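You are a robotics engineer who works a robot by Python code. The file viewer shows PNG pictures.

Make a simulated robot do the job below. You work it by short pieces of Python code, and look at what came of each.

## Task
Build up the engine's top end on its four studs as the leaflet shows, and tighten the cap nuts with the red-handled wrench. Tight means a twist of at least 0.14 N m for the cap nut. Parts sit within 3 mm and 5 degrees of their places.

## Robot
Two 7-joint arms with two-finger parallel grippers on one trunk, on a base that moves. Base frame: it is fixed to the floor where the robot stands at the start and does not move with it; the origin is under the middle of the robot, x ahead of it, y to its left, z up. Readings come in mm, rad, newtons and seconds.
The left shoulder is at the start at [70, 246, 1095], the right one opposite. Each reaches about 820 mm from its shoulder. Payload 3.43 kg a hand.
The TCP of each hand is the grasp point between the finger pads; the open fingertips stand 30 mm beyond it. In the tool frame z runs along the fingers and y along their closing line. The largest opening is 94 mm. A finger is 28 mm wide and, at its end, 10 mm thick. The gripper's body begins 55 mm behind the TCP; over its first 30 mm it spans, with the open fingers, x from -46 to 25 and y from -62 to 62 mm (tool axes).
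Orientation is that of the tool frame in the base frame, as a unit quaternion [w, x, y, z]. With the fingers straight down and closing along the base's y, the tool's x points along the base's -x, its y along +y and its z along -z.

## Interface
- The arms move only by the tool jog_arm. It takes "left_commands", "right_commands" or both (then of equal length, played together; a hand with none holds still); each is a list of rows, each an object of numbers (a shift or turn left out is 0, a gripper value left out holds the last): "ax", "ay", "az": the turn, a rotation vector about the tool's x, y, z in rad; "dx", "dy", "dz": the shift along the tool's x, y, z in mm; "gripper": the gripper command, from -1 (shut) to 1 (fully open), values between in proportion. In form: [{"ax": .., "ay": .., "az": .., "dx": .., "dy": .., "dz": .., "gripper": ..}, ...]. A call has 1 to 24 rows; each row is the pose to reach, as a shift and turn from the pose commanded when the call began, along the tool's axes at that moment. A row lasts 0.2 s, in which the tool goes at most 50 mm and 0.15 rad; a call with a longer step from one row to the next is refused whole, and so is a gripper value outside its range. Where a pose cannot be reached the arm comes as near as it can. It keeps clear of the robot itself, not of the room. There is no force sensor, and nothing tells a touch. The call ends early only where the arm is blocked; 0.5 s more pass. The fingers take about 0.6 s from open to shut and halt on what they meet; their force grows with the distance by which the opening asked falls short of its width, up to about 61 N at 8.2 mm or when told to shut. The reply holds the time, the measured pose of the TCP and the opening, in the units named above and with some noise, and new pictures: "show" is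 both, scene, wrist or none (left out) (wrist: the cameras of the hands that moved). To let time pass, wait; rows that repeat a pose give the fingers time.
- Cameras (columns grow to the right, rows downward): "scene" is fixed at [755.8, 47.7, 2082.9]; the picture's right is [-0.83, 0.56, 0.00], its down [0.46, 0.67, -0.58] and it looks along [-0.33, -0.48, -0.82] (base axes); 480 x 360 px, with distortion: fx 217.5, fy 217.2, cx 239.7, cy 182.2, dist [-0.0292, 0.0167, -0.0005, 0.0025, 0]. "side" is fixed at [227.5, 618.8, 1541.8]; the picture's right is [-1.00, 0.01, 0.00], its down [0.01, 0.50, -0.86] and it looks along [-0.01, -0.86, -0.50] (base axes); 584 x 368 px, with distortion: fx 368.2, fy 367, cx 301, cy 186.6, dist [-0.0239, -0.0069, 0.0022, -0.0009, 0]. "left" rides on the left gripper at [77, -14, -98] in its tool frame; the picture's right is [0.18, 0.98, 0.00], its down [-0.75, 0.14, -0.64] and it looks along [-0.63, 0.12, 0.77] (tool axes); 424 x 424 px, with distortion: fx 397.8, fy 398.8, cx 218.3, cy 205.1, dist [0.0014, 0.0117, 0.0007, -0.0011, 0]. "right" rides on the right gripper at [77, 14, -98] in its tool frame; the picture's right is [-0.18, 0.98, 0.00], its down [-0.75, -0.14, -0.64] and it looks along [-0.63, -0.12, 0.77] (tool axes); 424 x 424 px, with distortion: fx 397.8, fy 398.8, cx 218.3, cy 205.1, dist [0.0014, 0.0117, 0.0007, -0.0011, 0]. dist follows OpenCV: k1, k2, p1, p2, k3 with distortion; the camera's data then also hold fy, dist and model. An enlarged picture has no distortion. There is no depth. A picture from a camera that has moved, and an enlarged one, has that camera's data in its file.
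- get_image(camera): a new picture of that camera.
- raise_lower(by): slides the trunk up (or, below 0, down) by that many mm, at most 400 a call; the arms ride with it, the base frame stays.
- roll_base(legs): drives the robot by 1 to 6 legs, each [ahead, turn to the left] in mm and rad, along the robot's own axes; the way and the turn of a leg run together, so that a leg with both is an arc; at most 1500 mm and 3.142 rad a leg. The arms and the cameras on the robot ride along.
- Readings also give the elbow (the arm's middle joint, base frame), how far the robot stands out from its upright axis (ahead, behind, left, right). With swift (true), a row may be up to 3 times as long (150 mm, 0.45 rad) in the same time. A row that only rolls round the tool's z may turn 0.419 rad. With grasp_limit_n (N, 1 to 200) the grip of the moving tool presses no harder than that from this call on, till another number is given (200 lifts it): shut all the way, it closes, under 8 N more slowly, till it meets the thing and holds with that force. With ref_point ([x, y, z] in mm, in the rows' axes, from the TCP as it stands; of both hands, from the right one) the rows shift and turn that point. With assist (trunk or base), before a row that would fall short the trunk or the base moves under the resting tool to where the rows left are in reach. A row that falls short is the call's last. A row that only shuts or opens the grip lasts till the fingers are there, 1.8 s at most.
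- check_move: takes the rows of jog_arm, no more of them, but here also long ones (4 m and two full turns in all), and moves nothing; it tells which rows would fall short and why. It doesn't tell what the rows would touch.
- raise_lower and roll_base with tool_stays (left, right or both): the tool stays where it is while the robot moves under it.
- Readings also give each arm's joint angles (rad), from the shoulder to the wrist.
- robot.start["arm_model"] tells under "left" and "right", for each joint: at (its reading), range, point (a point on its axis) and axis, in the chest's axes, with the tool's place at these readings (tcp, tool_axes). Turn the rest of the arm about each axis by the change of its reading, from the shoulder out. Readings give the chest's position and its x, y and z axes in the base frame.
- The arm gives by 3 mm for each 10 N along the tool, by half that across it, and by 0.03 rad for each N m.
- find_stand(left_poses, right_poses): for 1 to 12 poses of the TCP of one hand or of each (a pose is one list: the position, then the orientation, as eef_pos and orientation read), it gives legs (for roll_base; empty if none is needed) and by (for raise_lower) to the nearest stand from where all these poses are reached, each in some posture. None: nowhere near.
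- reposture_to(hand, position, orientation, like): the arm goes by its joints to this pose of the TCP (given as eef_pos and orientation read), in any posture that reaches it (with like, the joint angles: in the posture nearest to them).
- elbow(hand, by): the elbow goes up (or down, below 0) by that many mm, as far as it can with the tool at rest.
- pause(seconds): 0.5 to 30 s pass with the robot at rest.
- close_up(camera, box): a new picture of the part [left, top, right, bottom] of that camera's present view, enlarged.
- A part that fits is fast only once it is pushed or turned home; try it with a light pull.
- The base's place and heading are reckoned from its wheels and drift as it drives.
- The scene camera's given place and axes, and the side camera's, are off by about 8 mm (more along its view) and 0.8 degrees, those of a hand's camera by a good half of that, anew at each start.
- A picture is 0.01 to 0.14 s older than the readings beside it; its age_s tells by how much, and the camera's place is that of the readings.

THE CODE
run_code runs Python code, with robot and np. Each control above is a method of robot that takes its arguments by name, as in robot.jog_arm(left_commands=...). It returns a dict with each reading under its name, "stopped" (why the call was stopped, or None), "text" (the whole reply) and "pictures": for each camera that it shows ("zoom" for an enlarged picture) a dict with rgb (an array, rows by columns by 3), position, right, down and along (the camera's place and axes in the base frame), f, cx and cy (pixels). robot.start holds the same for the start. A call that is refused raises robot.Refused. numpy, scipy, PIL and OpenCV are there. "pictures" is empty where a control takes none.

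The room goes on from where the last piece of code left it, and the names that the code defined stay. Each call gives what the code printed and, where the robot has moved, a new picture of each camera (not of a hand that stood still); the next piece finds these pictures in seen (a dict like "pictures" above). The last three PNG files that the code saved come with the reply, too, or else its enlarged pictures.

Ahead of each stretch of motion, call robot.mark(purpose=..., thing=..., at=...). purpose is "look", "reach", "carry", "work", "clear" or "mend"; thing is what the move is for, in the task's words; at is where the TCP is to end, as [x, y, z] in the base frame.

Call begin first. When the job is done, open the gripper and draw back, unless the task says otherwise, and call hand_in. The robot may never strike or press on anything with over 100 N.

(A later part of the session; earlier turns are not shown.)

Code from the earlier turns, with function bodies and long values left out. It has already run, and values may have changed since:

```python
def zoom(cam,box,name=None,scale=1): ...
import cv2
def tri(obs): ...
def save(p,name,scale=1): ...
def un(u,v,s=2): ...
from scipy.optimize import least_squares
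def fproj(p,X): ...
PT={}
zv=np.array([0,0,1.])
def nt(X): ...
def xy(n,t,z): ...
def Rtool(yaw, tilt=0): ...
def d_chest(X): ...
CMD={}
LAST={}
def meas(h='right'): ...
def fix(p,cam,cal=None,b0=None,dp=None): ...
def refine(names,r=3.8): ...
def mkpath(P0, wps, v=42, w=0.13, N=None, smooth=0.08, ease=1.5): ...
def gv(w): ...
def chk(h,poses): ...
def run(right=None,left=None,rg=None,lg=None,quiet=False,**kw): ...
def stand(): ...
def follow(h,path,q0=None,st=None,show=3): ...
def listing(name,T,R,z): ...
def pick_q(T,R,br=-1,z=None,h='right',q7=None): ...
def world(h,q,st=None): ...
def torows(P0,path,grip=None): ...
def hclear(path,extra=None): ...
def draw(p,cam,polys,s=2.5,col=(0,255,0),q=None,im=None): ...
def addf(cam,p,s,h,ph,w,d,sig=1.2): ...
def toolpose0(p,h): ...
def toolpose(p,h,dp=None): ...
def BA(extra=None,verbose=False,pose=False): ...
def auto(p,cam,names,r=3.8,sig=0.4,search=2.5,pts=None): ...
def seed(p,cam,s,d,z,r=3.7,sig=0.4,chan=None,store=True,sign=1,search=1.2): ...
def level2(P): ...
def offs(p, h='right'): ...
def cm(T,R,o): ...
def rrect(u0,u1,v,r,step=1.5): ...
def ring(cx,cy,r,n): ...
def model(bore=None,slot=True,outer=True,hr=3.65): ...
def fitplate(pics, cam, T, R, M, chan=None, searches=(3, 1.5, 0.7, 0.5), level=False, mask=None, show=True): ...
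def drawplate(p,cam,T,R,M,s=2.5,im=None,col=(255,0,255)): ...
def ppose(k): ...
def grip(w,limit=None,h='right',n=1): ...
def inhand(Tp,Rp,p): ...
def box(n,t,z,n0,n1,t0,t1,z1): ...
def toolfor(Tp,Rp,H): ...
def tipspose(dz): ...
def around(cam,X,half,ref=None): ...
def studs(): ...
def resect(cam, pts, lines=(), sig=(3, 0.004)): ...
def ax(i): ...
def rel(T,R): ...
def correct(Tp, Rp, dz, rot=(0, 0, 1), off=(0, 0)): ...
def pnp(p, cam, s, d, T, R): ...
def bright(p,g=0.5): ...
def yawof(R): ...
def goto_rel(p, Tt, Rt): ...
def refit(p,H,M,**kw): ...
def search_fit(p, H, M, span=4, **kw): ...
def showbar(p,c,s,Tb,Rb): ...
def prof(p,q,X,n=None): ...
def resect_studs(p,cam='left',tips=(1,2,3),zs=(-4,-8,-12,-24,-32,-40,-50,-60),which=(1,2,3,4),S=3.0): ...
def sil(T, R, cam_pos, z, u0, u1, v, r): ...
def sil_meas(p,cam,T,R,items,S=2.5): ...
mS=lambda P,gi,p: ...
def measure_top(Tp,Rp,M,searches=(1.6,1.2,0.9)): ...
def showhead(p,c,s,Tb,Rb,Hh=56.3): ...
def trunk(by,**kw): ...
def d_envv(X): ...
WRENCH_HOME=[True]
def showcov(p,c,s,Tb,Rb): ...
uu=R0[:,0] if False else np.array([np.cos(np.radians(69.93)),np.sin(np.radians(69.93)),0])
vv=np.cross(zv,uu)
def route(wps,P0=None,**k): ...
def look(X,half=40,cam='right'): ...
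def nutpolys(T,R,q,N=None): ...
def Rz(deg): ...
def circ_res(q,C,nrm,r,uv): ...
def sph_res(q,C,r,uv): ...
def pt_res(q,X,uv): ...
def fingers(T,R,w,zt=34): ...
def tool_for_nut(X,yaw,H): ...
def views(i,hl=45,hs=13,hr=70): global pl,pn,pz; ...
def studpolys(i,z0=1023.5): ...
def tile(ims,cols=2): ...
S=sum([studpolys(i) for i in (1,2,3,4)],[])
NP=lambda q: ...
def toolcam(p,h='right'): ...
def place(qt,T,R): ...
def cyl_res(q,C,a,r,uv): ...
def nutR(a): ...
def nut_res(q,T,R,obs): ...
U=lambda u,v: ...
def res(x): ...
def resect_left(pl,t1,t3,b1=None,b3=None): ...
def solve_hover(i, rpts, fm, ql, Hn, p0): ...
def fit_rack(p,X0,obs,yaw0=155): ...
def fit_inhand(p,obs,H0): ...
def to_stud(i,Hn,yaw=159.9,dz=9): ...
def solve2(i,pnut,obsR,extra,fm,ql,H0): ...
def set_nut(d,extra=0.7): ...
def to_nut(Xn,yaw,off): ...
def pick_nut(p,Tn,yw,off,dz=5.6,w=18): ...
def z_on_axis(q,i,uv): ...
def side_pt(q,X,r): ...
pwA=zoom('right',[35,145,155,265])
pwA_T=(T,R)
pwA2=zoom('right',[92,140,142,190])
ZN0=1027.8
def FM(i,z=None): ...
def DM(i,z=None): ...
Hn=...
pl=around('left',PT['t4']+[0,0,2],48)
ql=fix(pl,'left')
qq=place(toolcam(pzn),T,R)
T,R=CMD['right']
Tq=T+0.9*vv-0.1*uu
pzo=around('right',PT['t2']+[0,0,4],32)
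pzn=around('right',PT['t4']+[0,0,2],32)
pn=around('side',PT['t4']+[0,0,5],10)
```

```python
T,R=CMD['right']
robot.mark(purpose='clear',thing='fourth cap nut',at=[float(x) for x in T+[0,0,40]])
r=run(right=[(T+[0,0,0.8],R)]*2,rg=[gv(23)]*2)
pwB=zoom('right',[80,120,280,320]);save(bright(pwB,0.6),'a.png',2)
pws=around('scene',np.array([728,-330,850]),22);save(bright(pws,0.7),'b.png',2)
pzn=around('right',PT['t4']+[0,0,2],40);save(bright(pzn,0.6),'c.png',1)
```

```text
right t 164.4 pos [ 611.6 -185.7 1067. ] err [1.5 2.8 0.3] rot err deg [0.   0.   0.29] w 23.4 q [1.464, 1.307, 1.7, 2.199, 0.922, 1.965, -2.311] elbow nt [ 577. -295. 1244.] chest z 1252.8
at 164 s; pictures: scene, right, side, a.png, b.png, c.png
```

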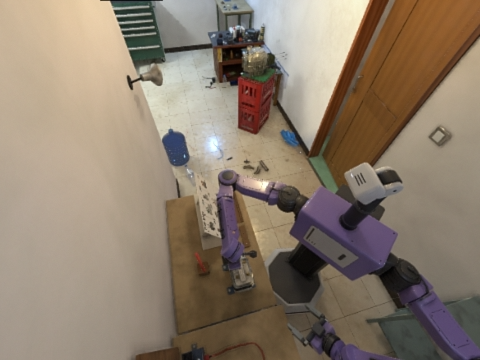

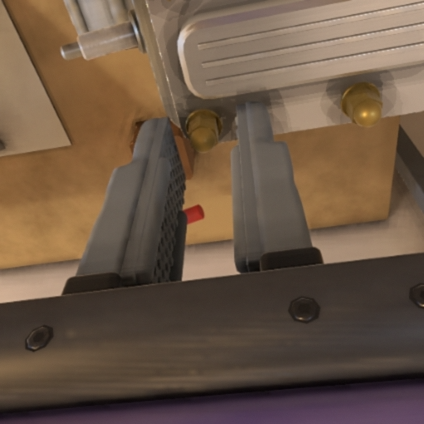

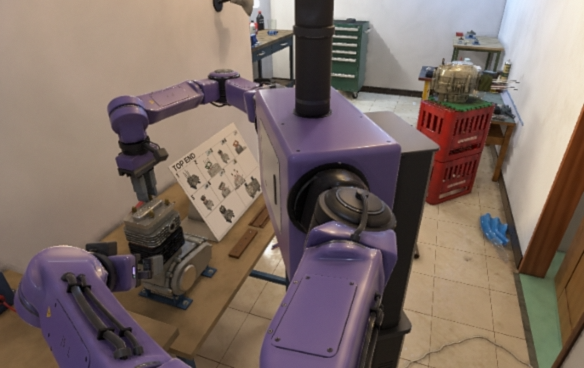

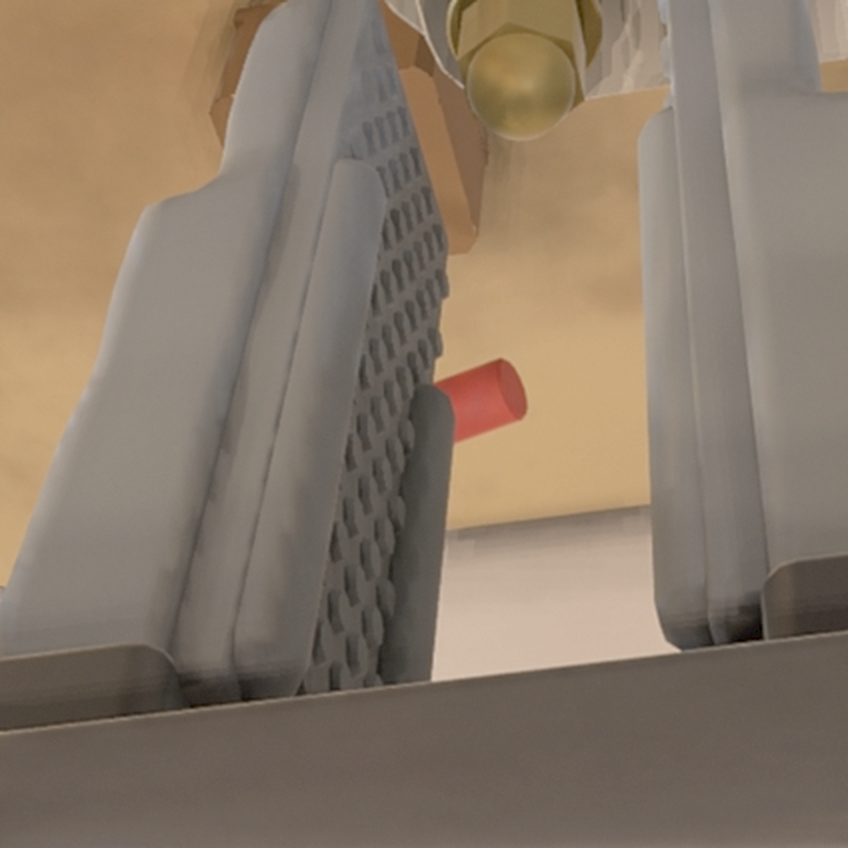

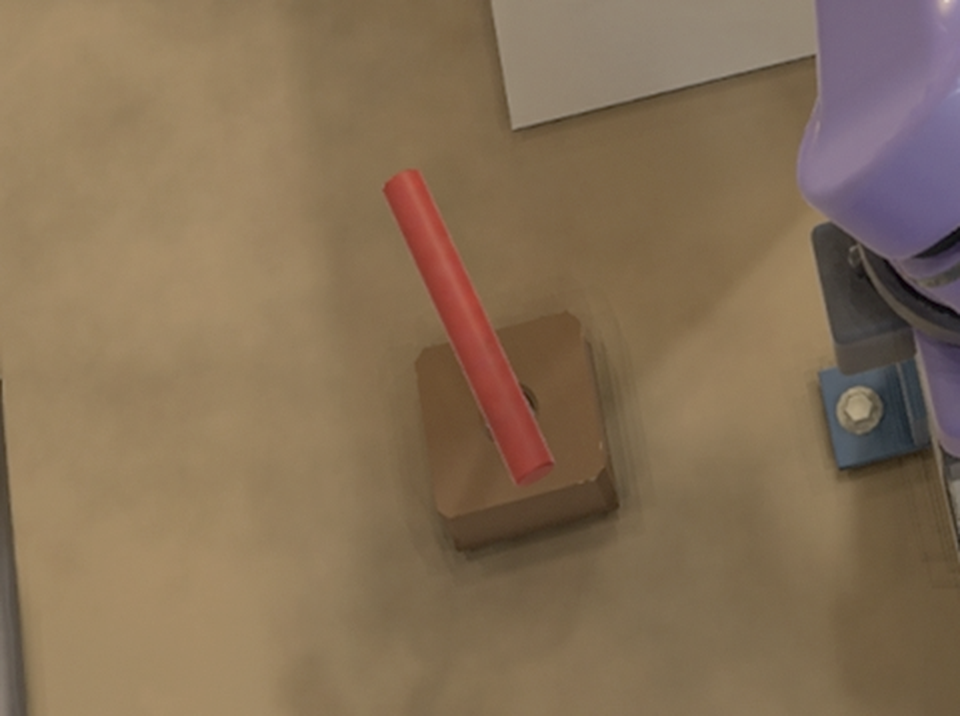

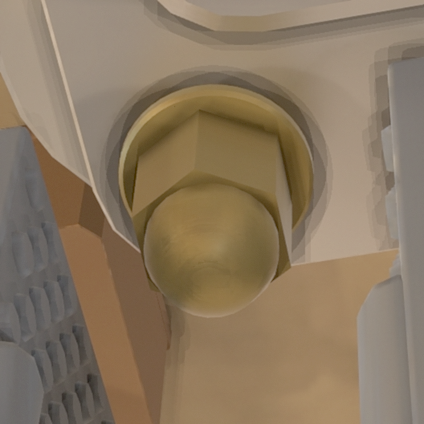

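```python
qA=place(toolcam(pwA),*pwA_T);qA2=place(toolcam(pwA2),*pwA_T);qB=fix(pwB,'right');qS=fix(pws,'scene')
W1,e=tri([(qA,*un(92.5,708)),(qS,*un(401.5,179.5))]);print(W1,e)
W2,e=tri([(qB,*un(513,390)),(qS,*un(535,472))]);print(W2,e,np.linalg.norm(W2-W1),np.degrees(np.arctan2(*(W2-W1)[1::-1])))
HB,e=tri([(qA2,*un(429,378)),(qS,*un(514,413))]);print('hole',HB,e)
WC=(W1+W2)/2;print(WC,(WC-HB),np.degrees(np.arctan2((WC-HB)[:2],(WC-HB)[2])))
a_=(WC-HB)/np.linalg.norm(WC-HB);h_=(W2-W1)/np.linalg.norm(W2-W1)
print('shaft r',[round(cyl_res(qA,HB,a_,0,un(*x)),2) for x in[(398,537),(476,508),(541,150),(598,165)]])
print('handle r',[round(cyl_res(qA,WC,h_,0,un(*x)),2) for x in[(75,664),(110,752),(398,538),(440,630),(630,450),(580,578)]])
print('socket r',[round(cyl_res(qA2,HB,a_,0,un(*x)),2) for x in[(315,345),(545,410)]],'hole r',[round(circ_res(qA2,HB,zv,0,un(*x)),2) for x in[(273,350),(586,405),(410,248)]])
print(PT['w1'],PT['w2'])
```

```text
[ 722.986 -383.31   898.693] [0.27016935875861, 0.27016935875874365]
[ 732.892 -274.215  899.203] [0.3797557061367033, 0.3797557061365994] 109.54557157146284 84.81192693914953
hole [ 726.836 -326.661  787.736] [0.17777249330507774, 0.1777724933049429]
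[ 727.939 -328.762  898.948] [  1.103  -2.101 111.212] [ 0.568 -1.082]
shaft r [np.float64(3.87), np.float64(4.64), np.float64(4.58), np.float64(4.65)]
handle r [np.float64(6.8), np.float64(6.58), np.float64(7.11), np.float64(6.57), np.float64(7.01), np.float64(6.54)]
socket r [np.float64(8.0), np.float64(7.88)] hole r [np.float64(10.83), np.float64(10.6), np.float64(10.57)]
[ 722.549 -382.763  900.26 ] [ 733.182 -275.276  898.432]
at 164 s; pictures: none, as the robot has not moved
```

```python
Rw=Rtool(84.8);Tw=WC+[0,0,21]
T,R=CMD['right']
path=mkpath(CMD['right'],[(T+[0,0,40],R),(xy(720,-15,1095),Rtool(130)),(Tw+[0,0,85],Rtool(90)),(Tw+[0,0,30],Rw),(Tw,Rw)],v=40)
path[0]=(np.r_[T[:2],path[0][0][2]],R);path[1]=(path[1][0]*[0.6,0.6,1]+np.r_[T[:2],0]*0.4,path[1][1])
print(len(path),hclear(path));qw=follow('right',path,show=2);print(chk('right',path))
for a in path: print(nt(a[0]).round(),round(yawof(a[1])))
```

```text
15 [ 4. 24. 30. 29. 29. 32. 36. 43. 52. 62. 68. 65. 41. 30. 30.]
0 [ 1.46  1.31  1.73  2.2   0.92  2.   -2.33] m 0.31 c 181 dq 0.03 elbow [ 575. -298. 1247.]
2 [ 1.5   1.33  1.77  2.13  0.92  2.08 -2.31] m 0.38 c 199 dq 0.05 elbow [ 571. -302. 1252.]
4 [ 1.54  1.36  1.71  2.03  0.92  2.05 -2.2 ] m 0.48 c 200 dq 0.06 elbow [ 566. -309. 1254.]
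6 [ 1.5   1.38  1.7   1.93  0.92  2.   -2.04] m 0.59 c 191 dq 0.09 elbow [ 564. -312. 1251.]
8 [ 1.45  1.37  1.67  1.83  0.94  1.89 -1.84] m 0.68 c 174 dq 0.10 elbow [ 564. -311. 1245.]
10 [ 1.41  1.35  1.63  1.72  0.97  1.79 -1.64] m 0.79 c 161 dq 0.10 elbow [ 567. -307. 1240.]
12 [ 1.33  1.31  1.58  1.63  1.01  1.62 -1.44] m 0.88 c 131 dq 0.10 elbow [ 572. -299. 1229.]
14 [ 1.26  1.27  1.55  1.57  1.04  1.49 -1.36] m 0.94 c 105 dq 0.03 elbow [ 577. -290. 1217.]
every row is in reach
[ 638.   31. 1077.] 160
[ 642.   29. 1097.] 157
[ 660.   19. 1103.] 152
[ 679.    8. 1101.] 145
[ 698.   -3. 1098.] 138
[ 716.  -13. 1092.] 131
[ 731.  -21. 1081.] 124
[ 744.  -29. 1066.] 117
[ 758.  -37. 1051.] 110
[ 771.  -45. 1035.] 103
[ 783.  -52. 1019.] 97
[793. -58. 997.] 91
[796. -60. 966.] 87
[796. -60. 932.] 85
[796. -60. 920.] 85
at 164 s; pictures: scene, side
```

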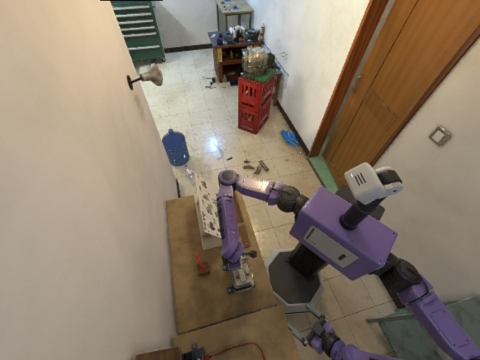

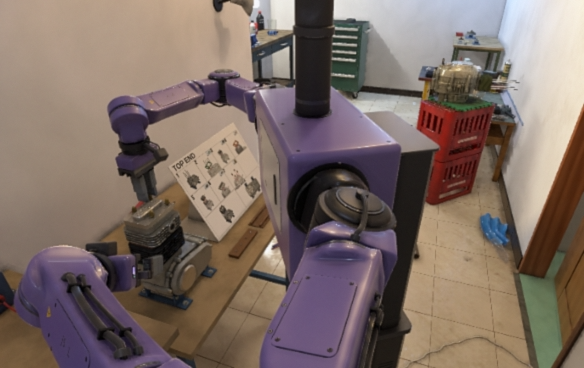

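```python
robot.mark(purpose='reach',thing='red-handled wrench',at=[float(x) for x in Tw])
r=run(right=path,rg=[gv(23)]*2+[gv(38)]*(len(path)-2))
pr=robot.get_image(camera='right')['pictures']['right'];T,R=toolpose(pr,'right');print(R.T@(WC-T))
def wpolys(C,a,h,L=150):
    y=np.cross(a,h);y/=np.linalg.norm(y);h=np.cross(y,a);t=np.linspace(0,2*np.pi,37)[:,None];P=[]
    for s_ in(-55,55): P.append(C+s_*h+6.8*(np.cos(t)*y+np.sin(t)*a))
    for sg in(1,-1): P.append(np.array([C-55*h+sg*6.8*y,C+55*h+sg*6.8*y]))
    P.append(np.array([C,C-L*a]));P.append(C-L*a+8*(np.cos(t)*y+np.sin(t)*h));return P
save(draw(bright(pr,0.7),'right',wpolys(WC,a_,h_,111),2),'a.png')
pn=around('side',(PT['t1']+PT['t4'])/2+[0,0,0],22);save(bright(pn,0.7),'b.png',1.5)
```

```text
right t 168.0 pos [ 731.3 -328.4  921.8] err [3.4 0.4 1.9] rot err deg [-0.15  0.33  0.26] w 38.3 q [1.134, 1.26, 1.707, 1.566, 0.984, 1.545, -1.384] elbow nt [ 577. -287. 1209.] chest z 1253.6
[-1.121 -3.103 23.543]
at 168 s; pictures: scene, right, side, a.png, b.png
```

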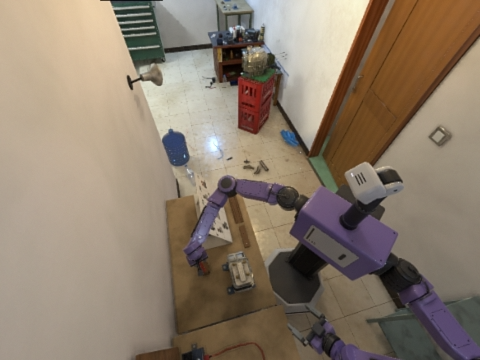

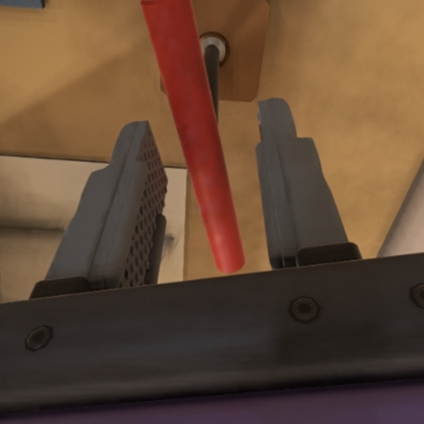

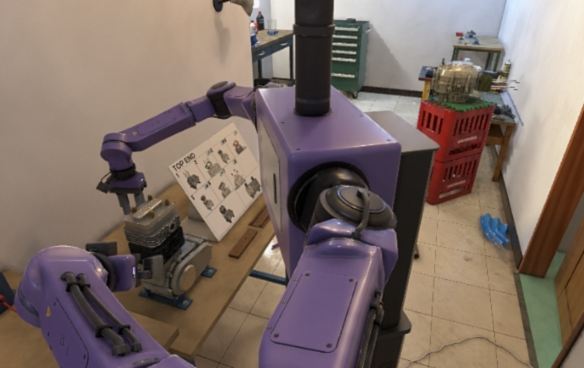

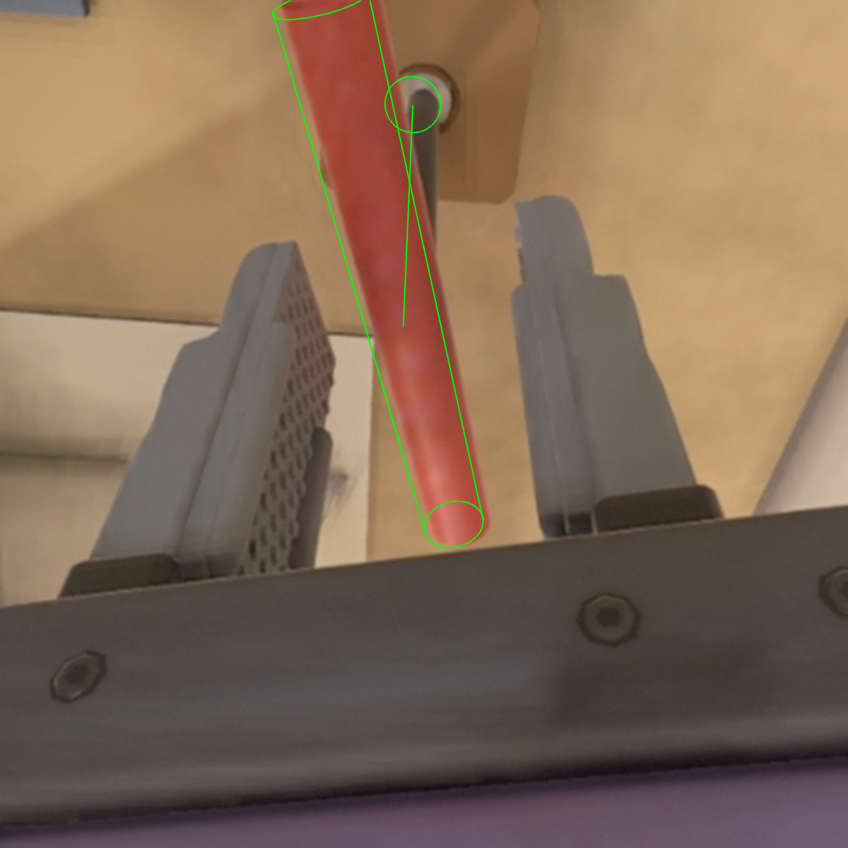

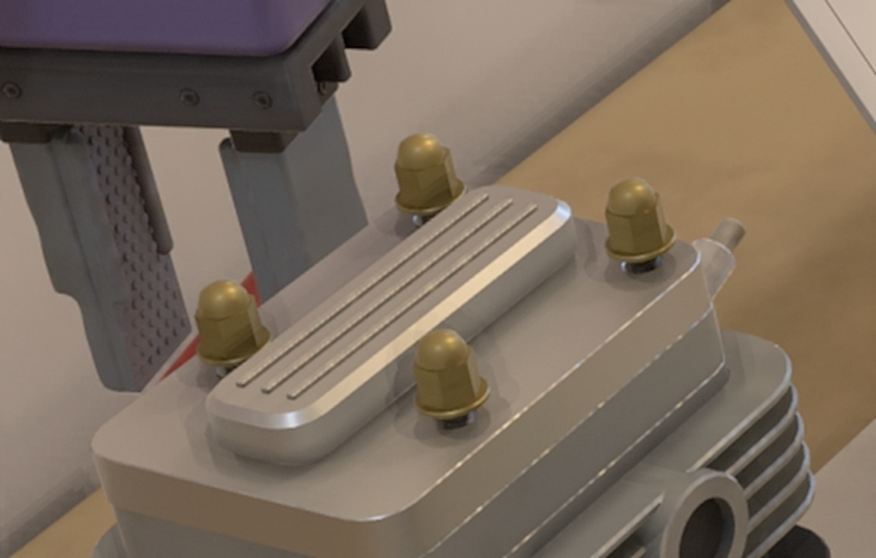

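```python
pA=zoom('right',[130,0,270,140]);pB=zoom('right',[160,150,290,280])
save(tile([draw(bright(pA,0.6),'right',[],2),draw(bright(pB,0.6),'right',[],2)]),'a.png')
```

```text
at 168 s; pictures: a.png
```

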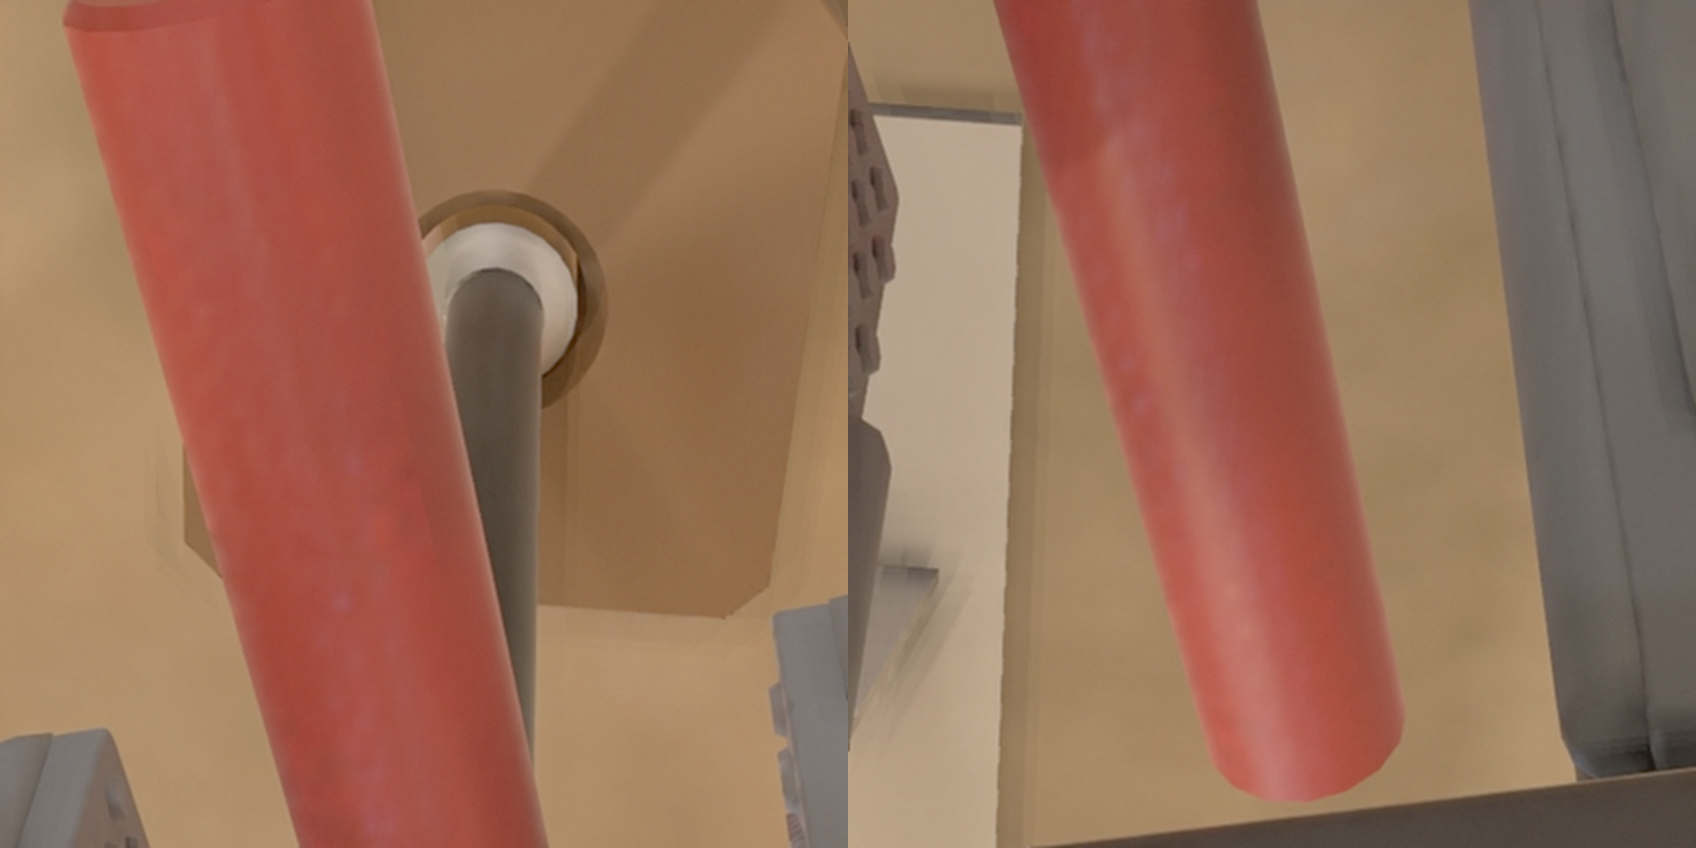

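```python
tA,tB=toolcam(pA),toolcam(pB)
def res(x):
    C=x[:3];Rw_=cv2.Rodrigues(x[3:6])[0];h=Rw_[:,0];a=Rw_[:,2];rh,Ls=x[6],x[7];r=[]
    r+=[cyl_res(tA,C,h,rh,un(*p)) for p in[(64,25),(183,438),(299,845),(373,5),(445,340),(549,845)]]
    r+=[cyl_res(tB,C,h,rh,U(*p)) for p in[(996,3),(1120,440),(1210,752),(1256,3),(1345,420),(1404,712)]]
    r+=[circ_res(tB,C-55*h,h,rh,U(*p)) for p in[(1260,798),(1330,798)]]
    r+=[circ_res(tA,C+55*h,h,rh,un(*p)) for p in[(150,31),(260,20)]]
    r+=[circ_res(tA,C+Ls*a,a,8,un(*p)) for p in[(498,222),(578,300),(440,245),(555,245),(545,368)]]
    r+=[cyl_res(tA,C,a,4.5,un(*p)) for p in[(542,320),(538,600),(534,750),(446,320)]]
    return np.r_[np.array(r)/0.15,(rh-7)/0.1,(Ls-109)/1.5,(C[2]-23)/1.5]
s=least_squares(res,[0,-1,22,0,0,0,7,109]);print(s.x[:3].round(2),np.degrees(s.x[3:6]).round(2),s.x[6:].round(2),s.fun.round(1))
print('shoulder in tool',(s.x[:3]+s.x[7]*cv2.Rodrigues(s.x[3:6])[0][:,2]).round(2))
```

```text
[-0.52 -1.25 22.97] [-0.37  1.29  0.33] [  6.92 110.33] [ 1.6  1.   0.7 -1.6 -0.5 -0.2 -0.  -0.3 -1.2 -0.9  0.6  0.5 -0.4  0.7 -6.3  5.2 -1.2 -0.4 -2.8  0.7 -3.3  0.2 -0.2 -1.2 -0.6 -0.8  0.9 -0. ]
shoulder in tool [  1.96  -0.54 133.27]
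at 168 s; pictures: none, as the robot has not moved
```

```python
T,R=CMD['right'];Rq_=R@cv2.Rodrigues(s.x[3:6]*0.9)[0];Tq=T+R@(s.x[:3]*[0.8,0.6,1])-Rq_@[0,0,22.3]
print(Tq-T)
r=run(right=[(Tq,Rq_),(Tq,Rq_)],rg=[None,-1],grasp_limit_n=30)
if r['right_width']>15.5: r=grip(None)
pA=zoom('right',[130,0,270,140]);pB=zoom('right',[160,150,290,280])
save(tile([draw(bright(pA,0.6),'right',[],2),draw(bright(pB,0.6),'right',[],2)]),'a.png')
WPICK=dict(cmd=CMD['right'],meas=meas(),q=LAST['right_joint angles'],chest=LAST['chest position'],pA=pA)
```

```text
[-0.957 -0.779 -0.679]
right t 169.5 pos [ 729.  -329.3  920.9] err [2.  0.2 1.6] rot err deg [-0.17  0.07 -0.02] w 13.2 q [1.122, 1.278, 1.714, 1.578, 1.009, 1.51, -1.37] elbow nt [ 574. -298. 1209.] chest z 1253.7
at 170 s; pictures: scene, right, side, a.png
```

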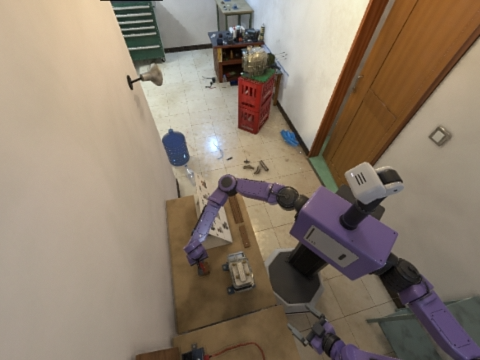

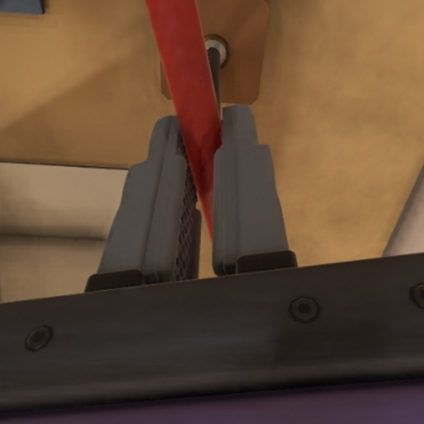

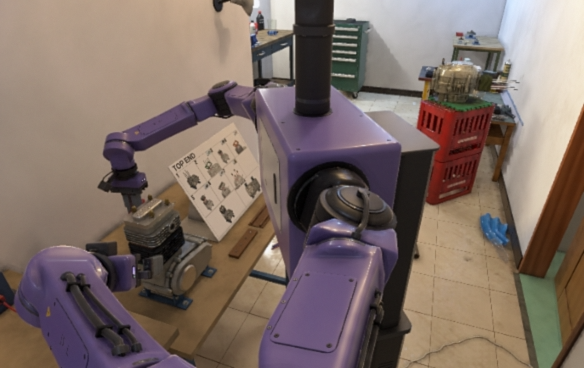

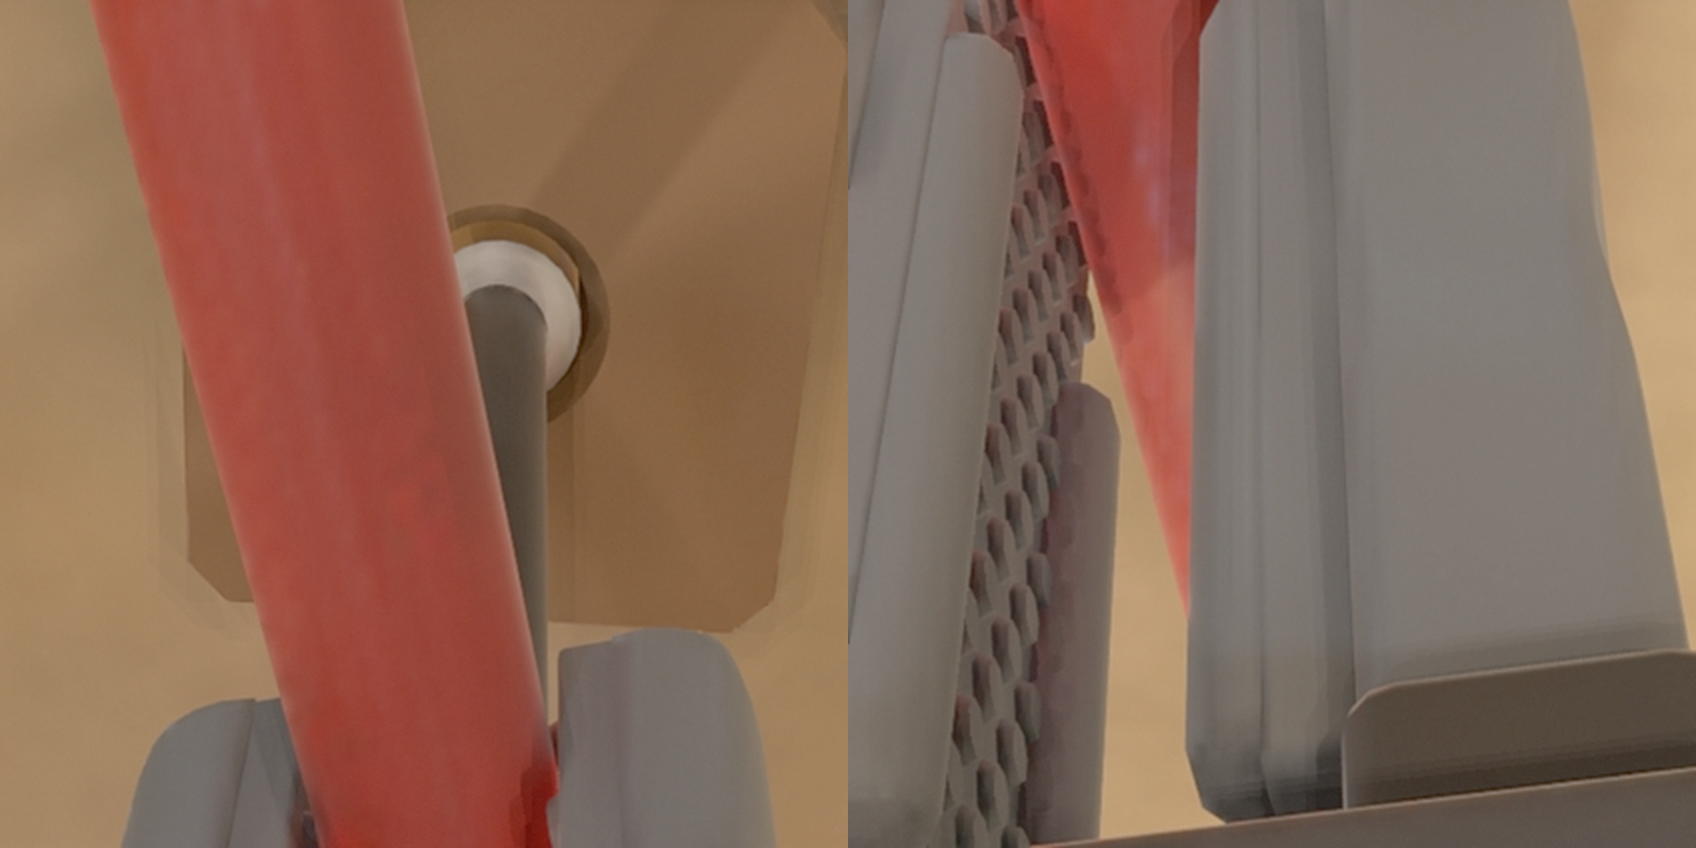

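```python
WRENCH_HOME[0]=False
WX=np.array([[0,0,187],[8,0,187],[-8,0,187],[0,8,187],[0,-8,187],[0,0,140],[0,0,90],[55,0,22],[-55,0,22.]])
T,R=CMD['right'];Th=np.r_[PT['t1'][:2],1043+10+187]
path=mkpath(CMD['right'],[(T-75*R[:,2],R),(xy(790,-50,1130),Rtool(105)),(xy(730,-5,1235),Rtool(135)),(xy(640,55,1258),Rtool(162)),(Th,Rtool(175))],v=40)
print(len(path),hclear(path,WX));qe=follow('right',path,show=2);print(chk('right',path))
for a in path: print(nt(a[0]).round(),round(yawof(a[1])),(R.T@(a[0]-T)).round(1))
for i in (1,2,3,4):
    print(i);q_=follow('right',[(np.r_[PT['t%d'%i][:2],1200],Rtool(y)) for y in range(190,-131,-20)],q0=qe,show=8)
```

```text
17 [  0.   0.  28.  66.  81.  91. 104.  99.  84.  69.  50.  30.  20.  23.  21.  13.  10.]
0 [ 1.13  1.3   1.73  1.6   1.01  1.54 -1.38] m 0.84 c 112 dq 0.03 elbow [ 572. -299. 1213.]
2 [ 1.25  1.35  1.78  1.68  0.96  1.75 -1.5 ] m 0.79 c 158 dq 0.12 elbow [ 567. -308. 1231.]
4 [ 1.41  1.35  1.8   1.7   0.88  2.01 -1.79] m 0.76 c 163 dq 0.15 elbow [ 570. -306. 1245.]
6 [ 1.57  1.32  1.79  1.72  0.8   2.25 -2.09] m 0.61 c 176 dq 0.14 elbow [ 576. -298. 1261.]
8 [ 1.74  1.27  1.75  1.76  0.76  2.43 -2.35] m 0.44 c 195 dq 0.13 elbow [ 581. -289. 1278.]
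10 [ 1.85  1.21  1.73  1.81  0.74  2.56 -2.57] m 0.30 c 191 dq 0.09 elbow [ 587. -277. 1294.]
12 [ 1.86  1.15  1.78  1.9   0.79  2.6  -2.66] m 0.27 c 187 dq 0.05 elbow [ 594. -262. 1301.]
14 [ 1.82  1.06  1.86  2.01  0.86  2.59 -2.69] m 0.28 c 181 dq 0.06 elbow [ 605. -239. 1302.]
16 [ 1.77  0.99  1.91  2.08  0.93  2.53 -2.64] m 0.34 c 161 dq 0.02 elbow [ 614. -218. 1299.]
every row is in reach
[796. -61. 932.] 85 [  0.   -0.  -12.8]
[796. -62. 967.] 85 [  0.3  -0.  -47.6]
[ 795.  -61. 1005.] 87 [  2.1  -0.2 -85.5]
[ 794.  -58. 1043.] 92 [   5.9   -0.6 -123.3]
[ 792.  -55. 1080.] 98 [  10.5   -1.2 -160.8]
[ 788.  -50. 1116.] 103 [  16.6   -3.3 -196.5]
[ 779.  -42. 1146.] 110 [  26.9   -9.9 -226.4]
[ 766.  -32. 1172.] 117 [  40.6  -20.1 -251.9]
[ 752.  -21. 1196.] 124 [  54.9  -31.  -276.3]
[ 737.  -10. 1220.] 131 [  69.9  -42.7 -299.1]
[ 718.    3. 1235.] 138 [  87.5  -57.3 -314.8]
[ 696.   18. 1244.] 145 [ 107.9  -75.3 -322.6]
[ 672.   34. 1250.] 152 [ 129.2  -94.1 -328.3]
[ 648.   50. 1253.] 159 [ 151.  -114.  -331.9]
[ 619.   67. 1251.] 166 [ 174.8 -137.  -328.7]
[ 591.   84. 1243.] 173 [ 198.  -160.3 -320.8]
[ 580.   90. 1240.] 175 [ 206.5 -168.9 -317.6]
1
0 [ 1.75  1.04  1.81  2.15  1.01  2.34 -2.78] m 0.22 c 158 dq 0.19 elbow [ 610. -230. 1291.]
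8 [ 1.47  0.98  2.11  2.15  0.71  2.62 -0.16] m 0.24 c 176 dq 0.35 elbow [ 619. -213. 1250.]
16 [1.47 0.98 2.11 2.15 0.71 2.62 2.63] m 0.24 c 176 dq 0.35 elbow [ 619. -213. 1250.]
2
0 [ 2.    1.05  1.5   2.    1.13  2.18 -2.87] m 0.14 c 179 dq 0.41 elbow [ 601. -238. 1322.]
8 [ 1.75  1.04  1.78  2.    0.93  2.35 -0.16] m 0.51 c 179 dq 0.34 elbow [ 611. -230. 1290.]
16 [1.5  0.99 2.06 2.   0.66 2.6  2.47] m 0.26 c 177 dq 0.35 elbow [ 618. -217. 1254.]
3
0 [ 1.92  1.27  1.67  2.28  1.1   2.3  -2.86] m 0.14 c 139 dq 0.28 elbow [ 578. -291. 1296.]
8 [ 1.92  1.27  1.67  2.28  1.1   2.3  -0.07] m 0.24 c 168 dq 0.35 elbow [ 578. -291. 1296.]
16 [1.92 1.27 1.67 2.28 1.1  2.3  2.73] m 0.24 c 168 dq 0.35 elbow [ 578. -291. 1296.]
4
0 [ 2.16  1.24  1.36  2.12  1.13  2.21 -2.97] m 0.03 c 190 dq 0.54 elbow [ 574. -290. 1315.]
8 [ 2.16  1.24  1.36  2.12  1.13  2.21 -0.18] m 0.39 c 193 dq 0.35 elbow [ 574. -290. 1315.]
16 [2.16 1.24 1.36 2.12 1.13 2.21 2.61] m 0.39 c 193 dq 0.35 elbow [ 574. -290. 1315.]
at 170 s; pictures: scene, side
```

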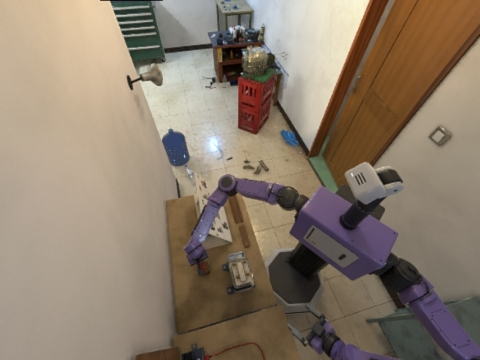

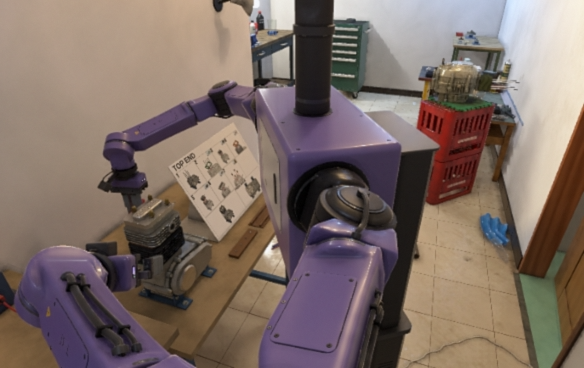

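```python
T,R=CMD['right'];path2=[(T-s_*R[:,2],R) for s_ in(5,16,32,55)]+path[2:]
robot.mark(purpose='carry',thing='red-handled wrench',at=[float(PT['t1'][0]),float(PT['t1'][1]),1205.0])
r=run(right=path2)
pl=around('left',PT['t1']+[0,0,22],62);save(bright(pl,0.7),'a.png',2)
pn=around('side',PT['t1']+[0,0,35],30);save(bright(pn,0.7),'b.png',2)
pA=zoom('right',[150,0,280,130]);save(bright(pA,0.6),'c.png',2)
```

```text
right t 173.8 pos [ 577.9 -111.7 1240.8] err [1.7 2.4 0.8] rot err deg [-0.34  0.13 -0.16] w 13.1 q [1.962, 1.0, 1.691, 2.077, 1.101, 2.361, -2.552] elbow nt [ 602. -224. 1327.] chest z 1254.1
at 174 s; pictures: scene, right, side, a.png, b.png, c.png
```

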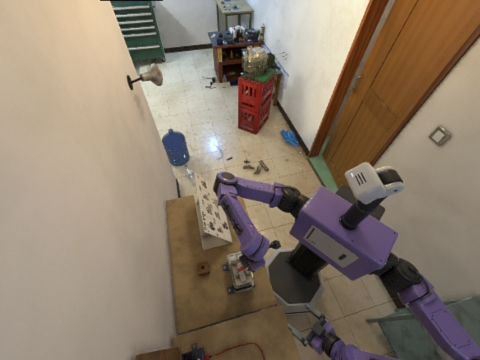

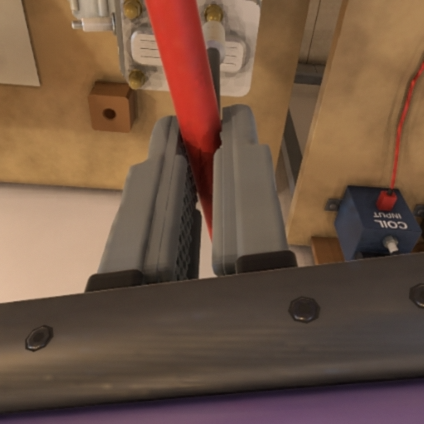

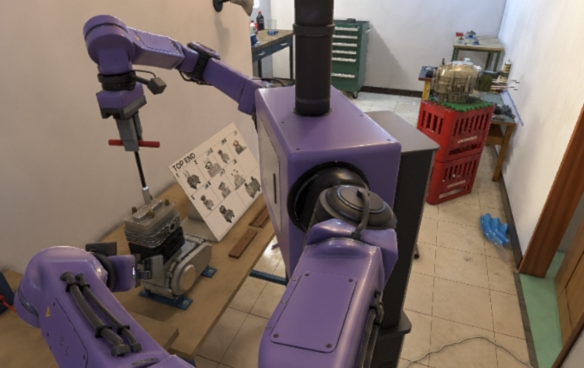

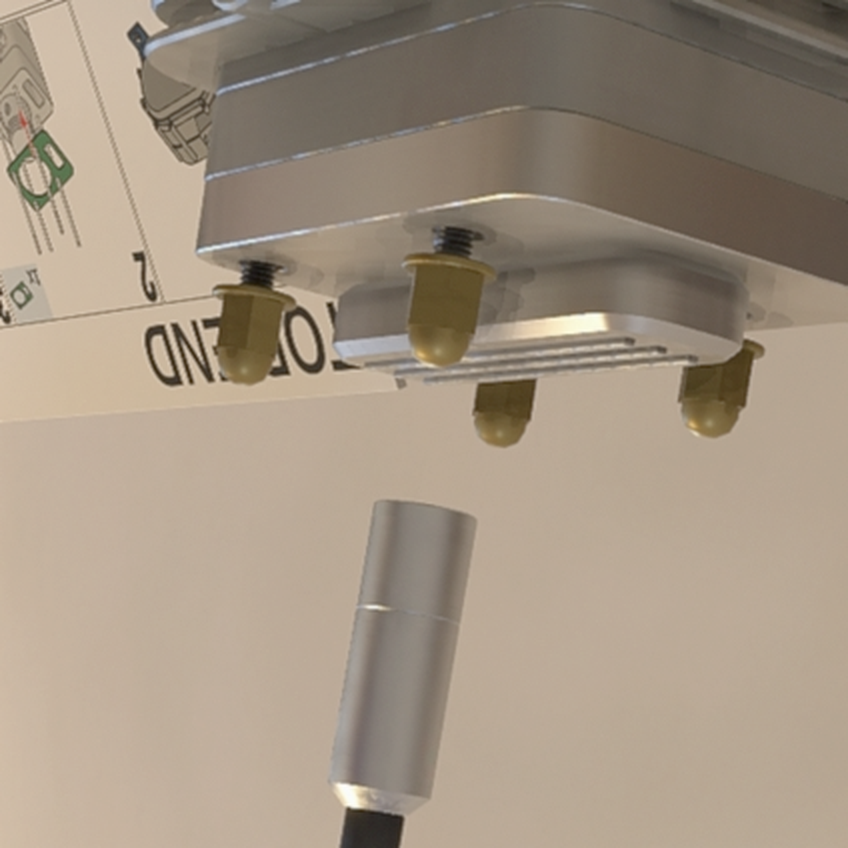

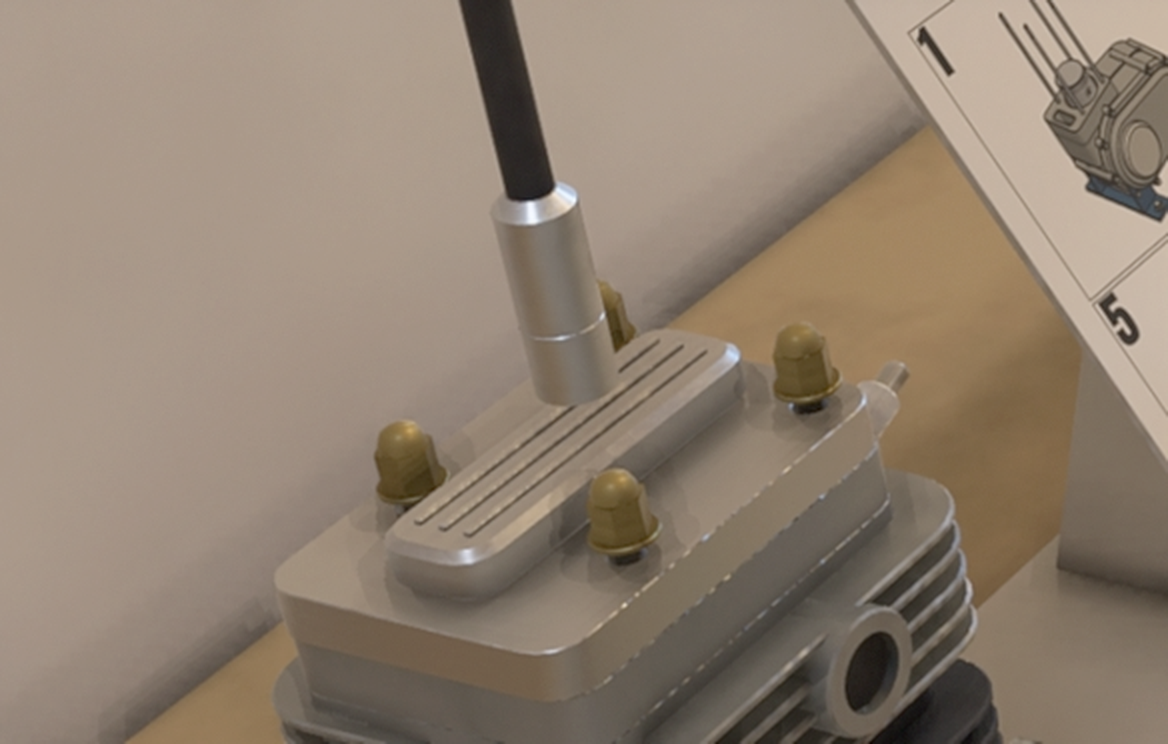

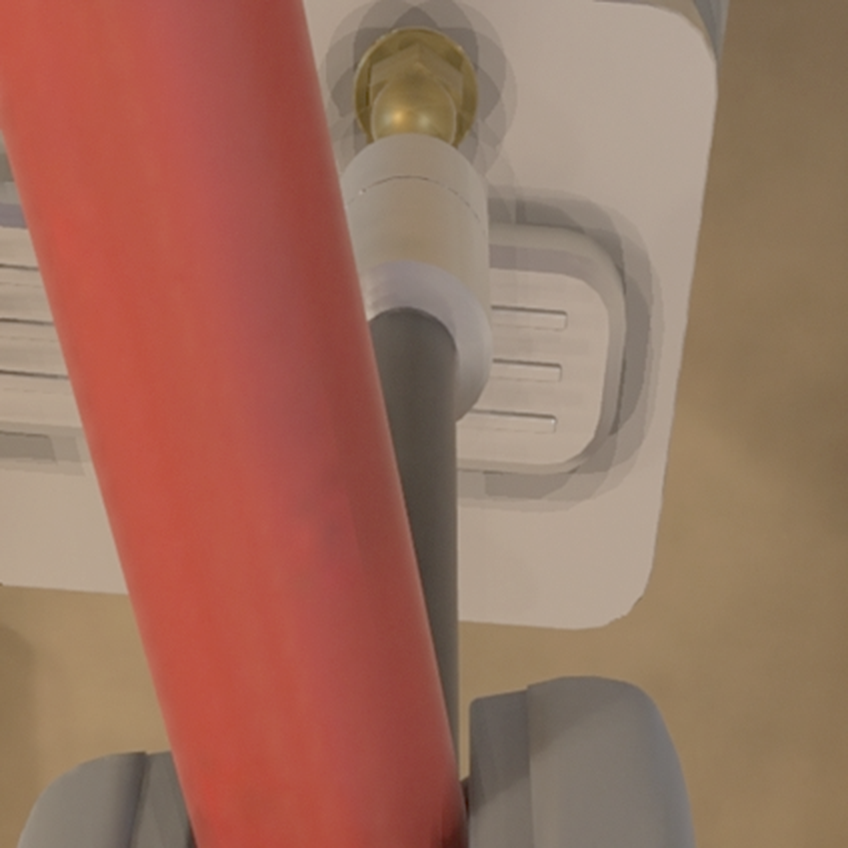

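```python
resect('left',[(pl,FM(1),*un(449,267),0.5),(pl,FM(3),*un(254.5,297),0.5),(pl,DM(2),*un(711,408),0.7),(pl,DM(4),*un(499,421),0.7)],[],sig=(2.5,0.002));ql=fix(pl,'left')
qs=fix(pn,'side');print('side check',fproj(qs,np.array([DM(1),DM(2),DM(3)]))*2+0.5)
tA=toolcam(pA);Tm,Rm=toolpose(pA,'right')
def res(x):
    E=x[:3];a=np.array([x[3],x[4],1]);a/=np.linalg.norm(a);L=x[5];T=Tm+x[6:9];R=cv2.Rodrigues(x[9:12])[0]@Rm;qr=place(tA,T,R);r=[]
    r+=pt_res(ql,E,un(425.5,511))+pt_res(ql,E+L*a,un(381,790.5))
    r+=[cyl_res(qs,E,a,8,un(*p)) for p in[(533,388),(616,376),(493,215),(579,200)]]+[cyl_res(qs,E,a,4.5,un(*p)) for p in[(461,3),(511,3)]]
    r+=[circ_res(qs,E,a,8,un(572,406))*0.5]+pt_res(qs,E+L*a,un(535.5,203))
    r+=[circ_res(qr,np.r_[PT['t1'][:2],ZN0],zv,7,un(*p)) for p in[(416,28),(354,90),(478,92)]]
    r+=[circ_res(qr,E,a,8,un(412,134)),circ_res(qr,E+L*a,a,8,un(405,262))]+[cyl_res(qr,E,a,8,un(*p)) for p in[(487,200),(492,345)]]+[cyl_res(qr,E,a,4.5,un(*p)) for p in[(457,450),(458,750)]]
    H=T+R@[0,0,22.3];r+=list(np.cross(H-E,a)*0.25)
    return np.r_[np.array(r)/0.2,x[6:9]/1.5,x[9:]/0.003]
s=least_squares(res,np.r_[PT['t1'][:2],1065,0,0,45,np.zeros(6)]);x=s.x;print(s.fun.round(1))
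E=x[:3];a=np.array([x[3],x[4],1]);a/=np.linalg.norm(a);T=Tm+x[6:9];R=cv2.Rodrigues(x[9:12])[0]@Rm
print('E-t1',(E-PT['t1']).round(2),'E',E.round(2),'axis deg',np.degrees(a[:2]).round(2),'L',x[5].round(1),'dp',x[6:9].round(2),np.degrees(x[9:]).round(2))
print('E in tool',(R.T@(E-T)).round(2),'axis in tool',np.degrees((R.T@-a)[:2]).round(2),'cmd',CMD['right'][0])
```

```text
resect left [-0.89  2.1  -1.44] [ 0.02 -0.05 -0.03] res [ 0.6 -0.2 -0.6 -0.7 -0.6  0.5  0.5  0.7]
side check [[616.106 495.487]
 [403.517 445.526]
 [800.536 346.751]]
[ 1.2  0.5 -1.8  0.7  0.2 -0.8  0.  -4.4 -2.1 -0.9 -1.2 -2.  -1.8 -1.   0.  -0.9 -0.7 -0.2 -0.4  0.7  0.2 -0.1 -0.6  0.7  0.2  0.1 -1.   0.  -0.6
 -0.6  0.7  0.7 -0.1  0. ]
E-t1 [ 2.49 -0.77 32.88] E [ 578.64 -114.88 1064.1 ] axis deg [-0.88  0.79] L 41.8 dp [-0.88 -0.92  1.08] [ 0.11 -0.01  0.  ]
E in tool [ -1.66  -1.24 177.47] axis in tool [-0.9 -0.4] cmd [ 576.156 -114.104 1240.   ]
at 174 s; pictures: none, as the robot has not moved
```

```python
Etool=R.T@(E-T)
Tc,Rc=CMD['right'];pred=Tc+Rc@Etool;resid=E-pred;print('resid',resid.round(2))
R1=Rtool(189.5);T1=np.r_[PT['t1'][:2],1043.8]-R1@Etool-np.r_[0.5*resid[:2],0.7*resid[2]]
print(T1-Tc)
path=mkpath(CMD['right'],[(T1,R1)],v=7,w=0.09);print(chk('right',path))
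r=run(right=path)
def wviews(i,hl=36,hs=14,cam_r=True):
    global pl,pn,pA
    X=PT['t%d'%i]
    pl=around('left',X+[0,0,10],hl);pn=around('side',X+[0,0,14],hs);pA=zoom('right',[175,0,255,80])
    save(bright(pl,0.7),'a.png',2);save(bright(pn,0.7),'b.png',1.5);save(bright(pA,0.6),'c.png',1.5)
wviews(1,45)
```

```text
resid [0.95 0.61 1.57]
[ -2.311   0.647 -19.828]
every row is in reach
right t 175.3 pos [ 575.2 -112.6 1220.3] err [1.4 0.9 0.1] rot err deg [-0.23 -0.02  0.14] w 13.1 q [1.941, 1.026, 1.662, 2.122, 1.126, 2.281, -2.751] elbow nt [ 605. -231. 1322.] chest z 1254.1
at 175 s; pictures: scene, right, side, a.png, b.png, c.png
```

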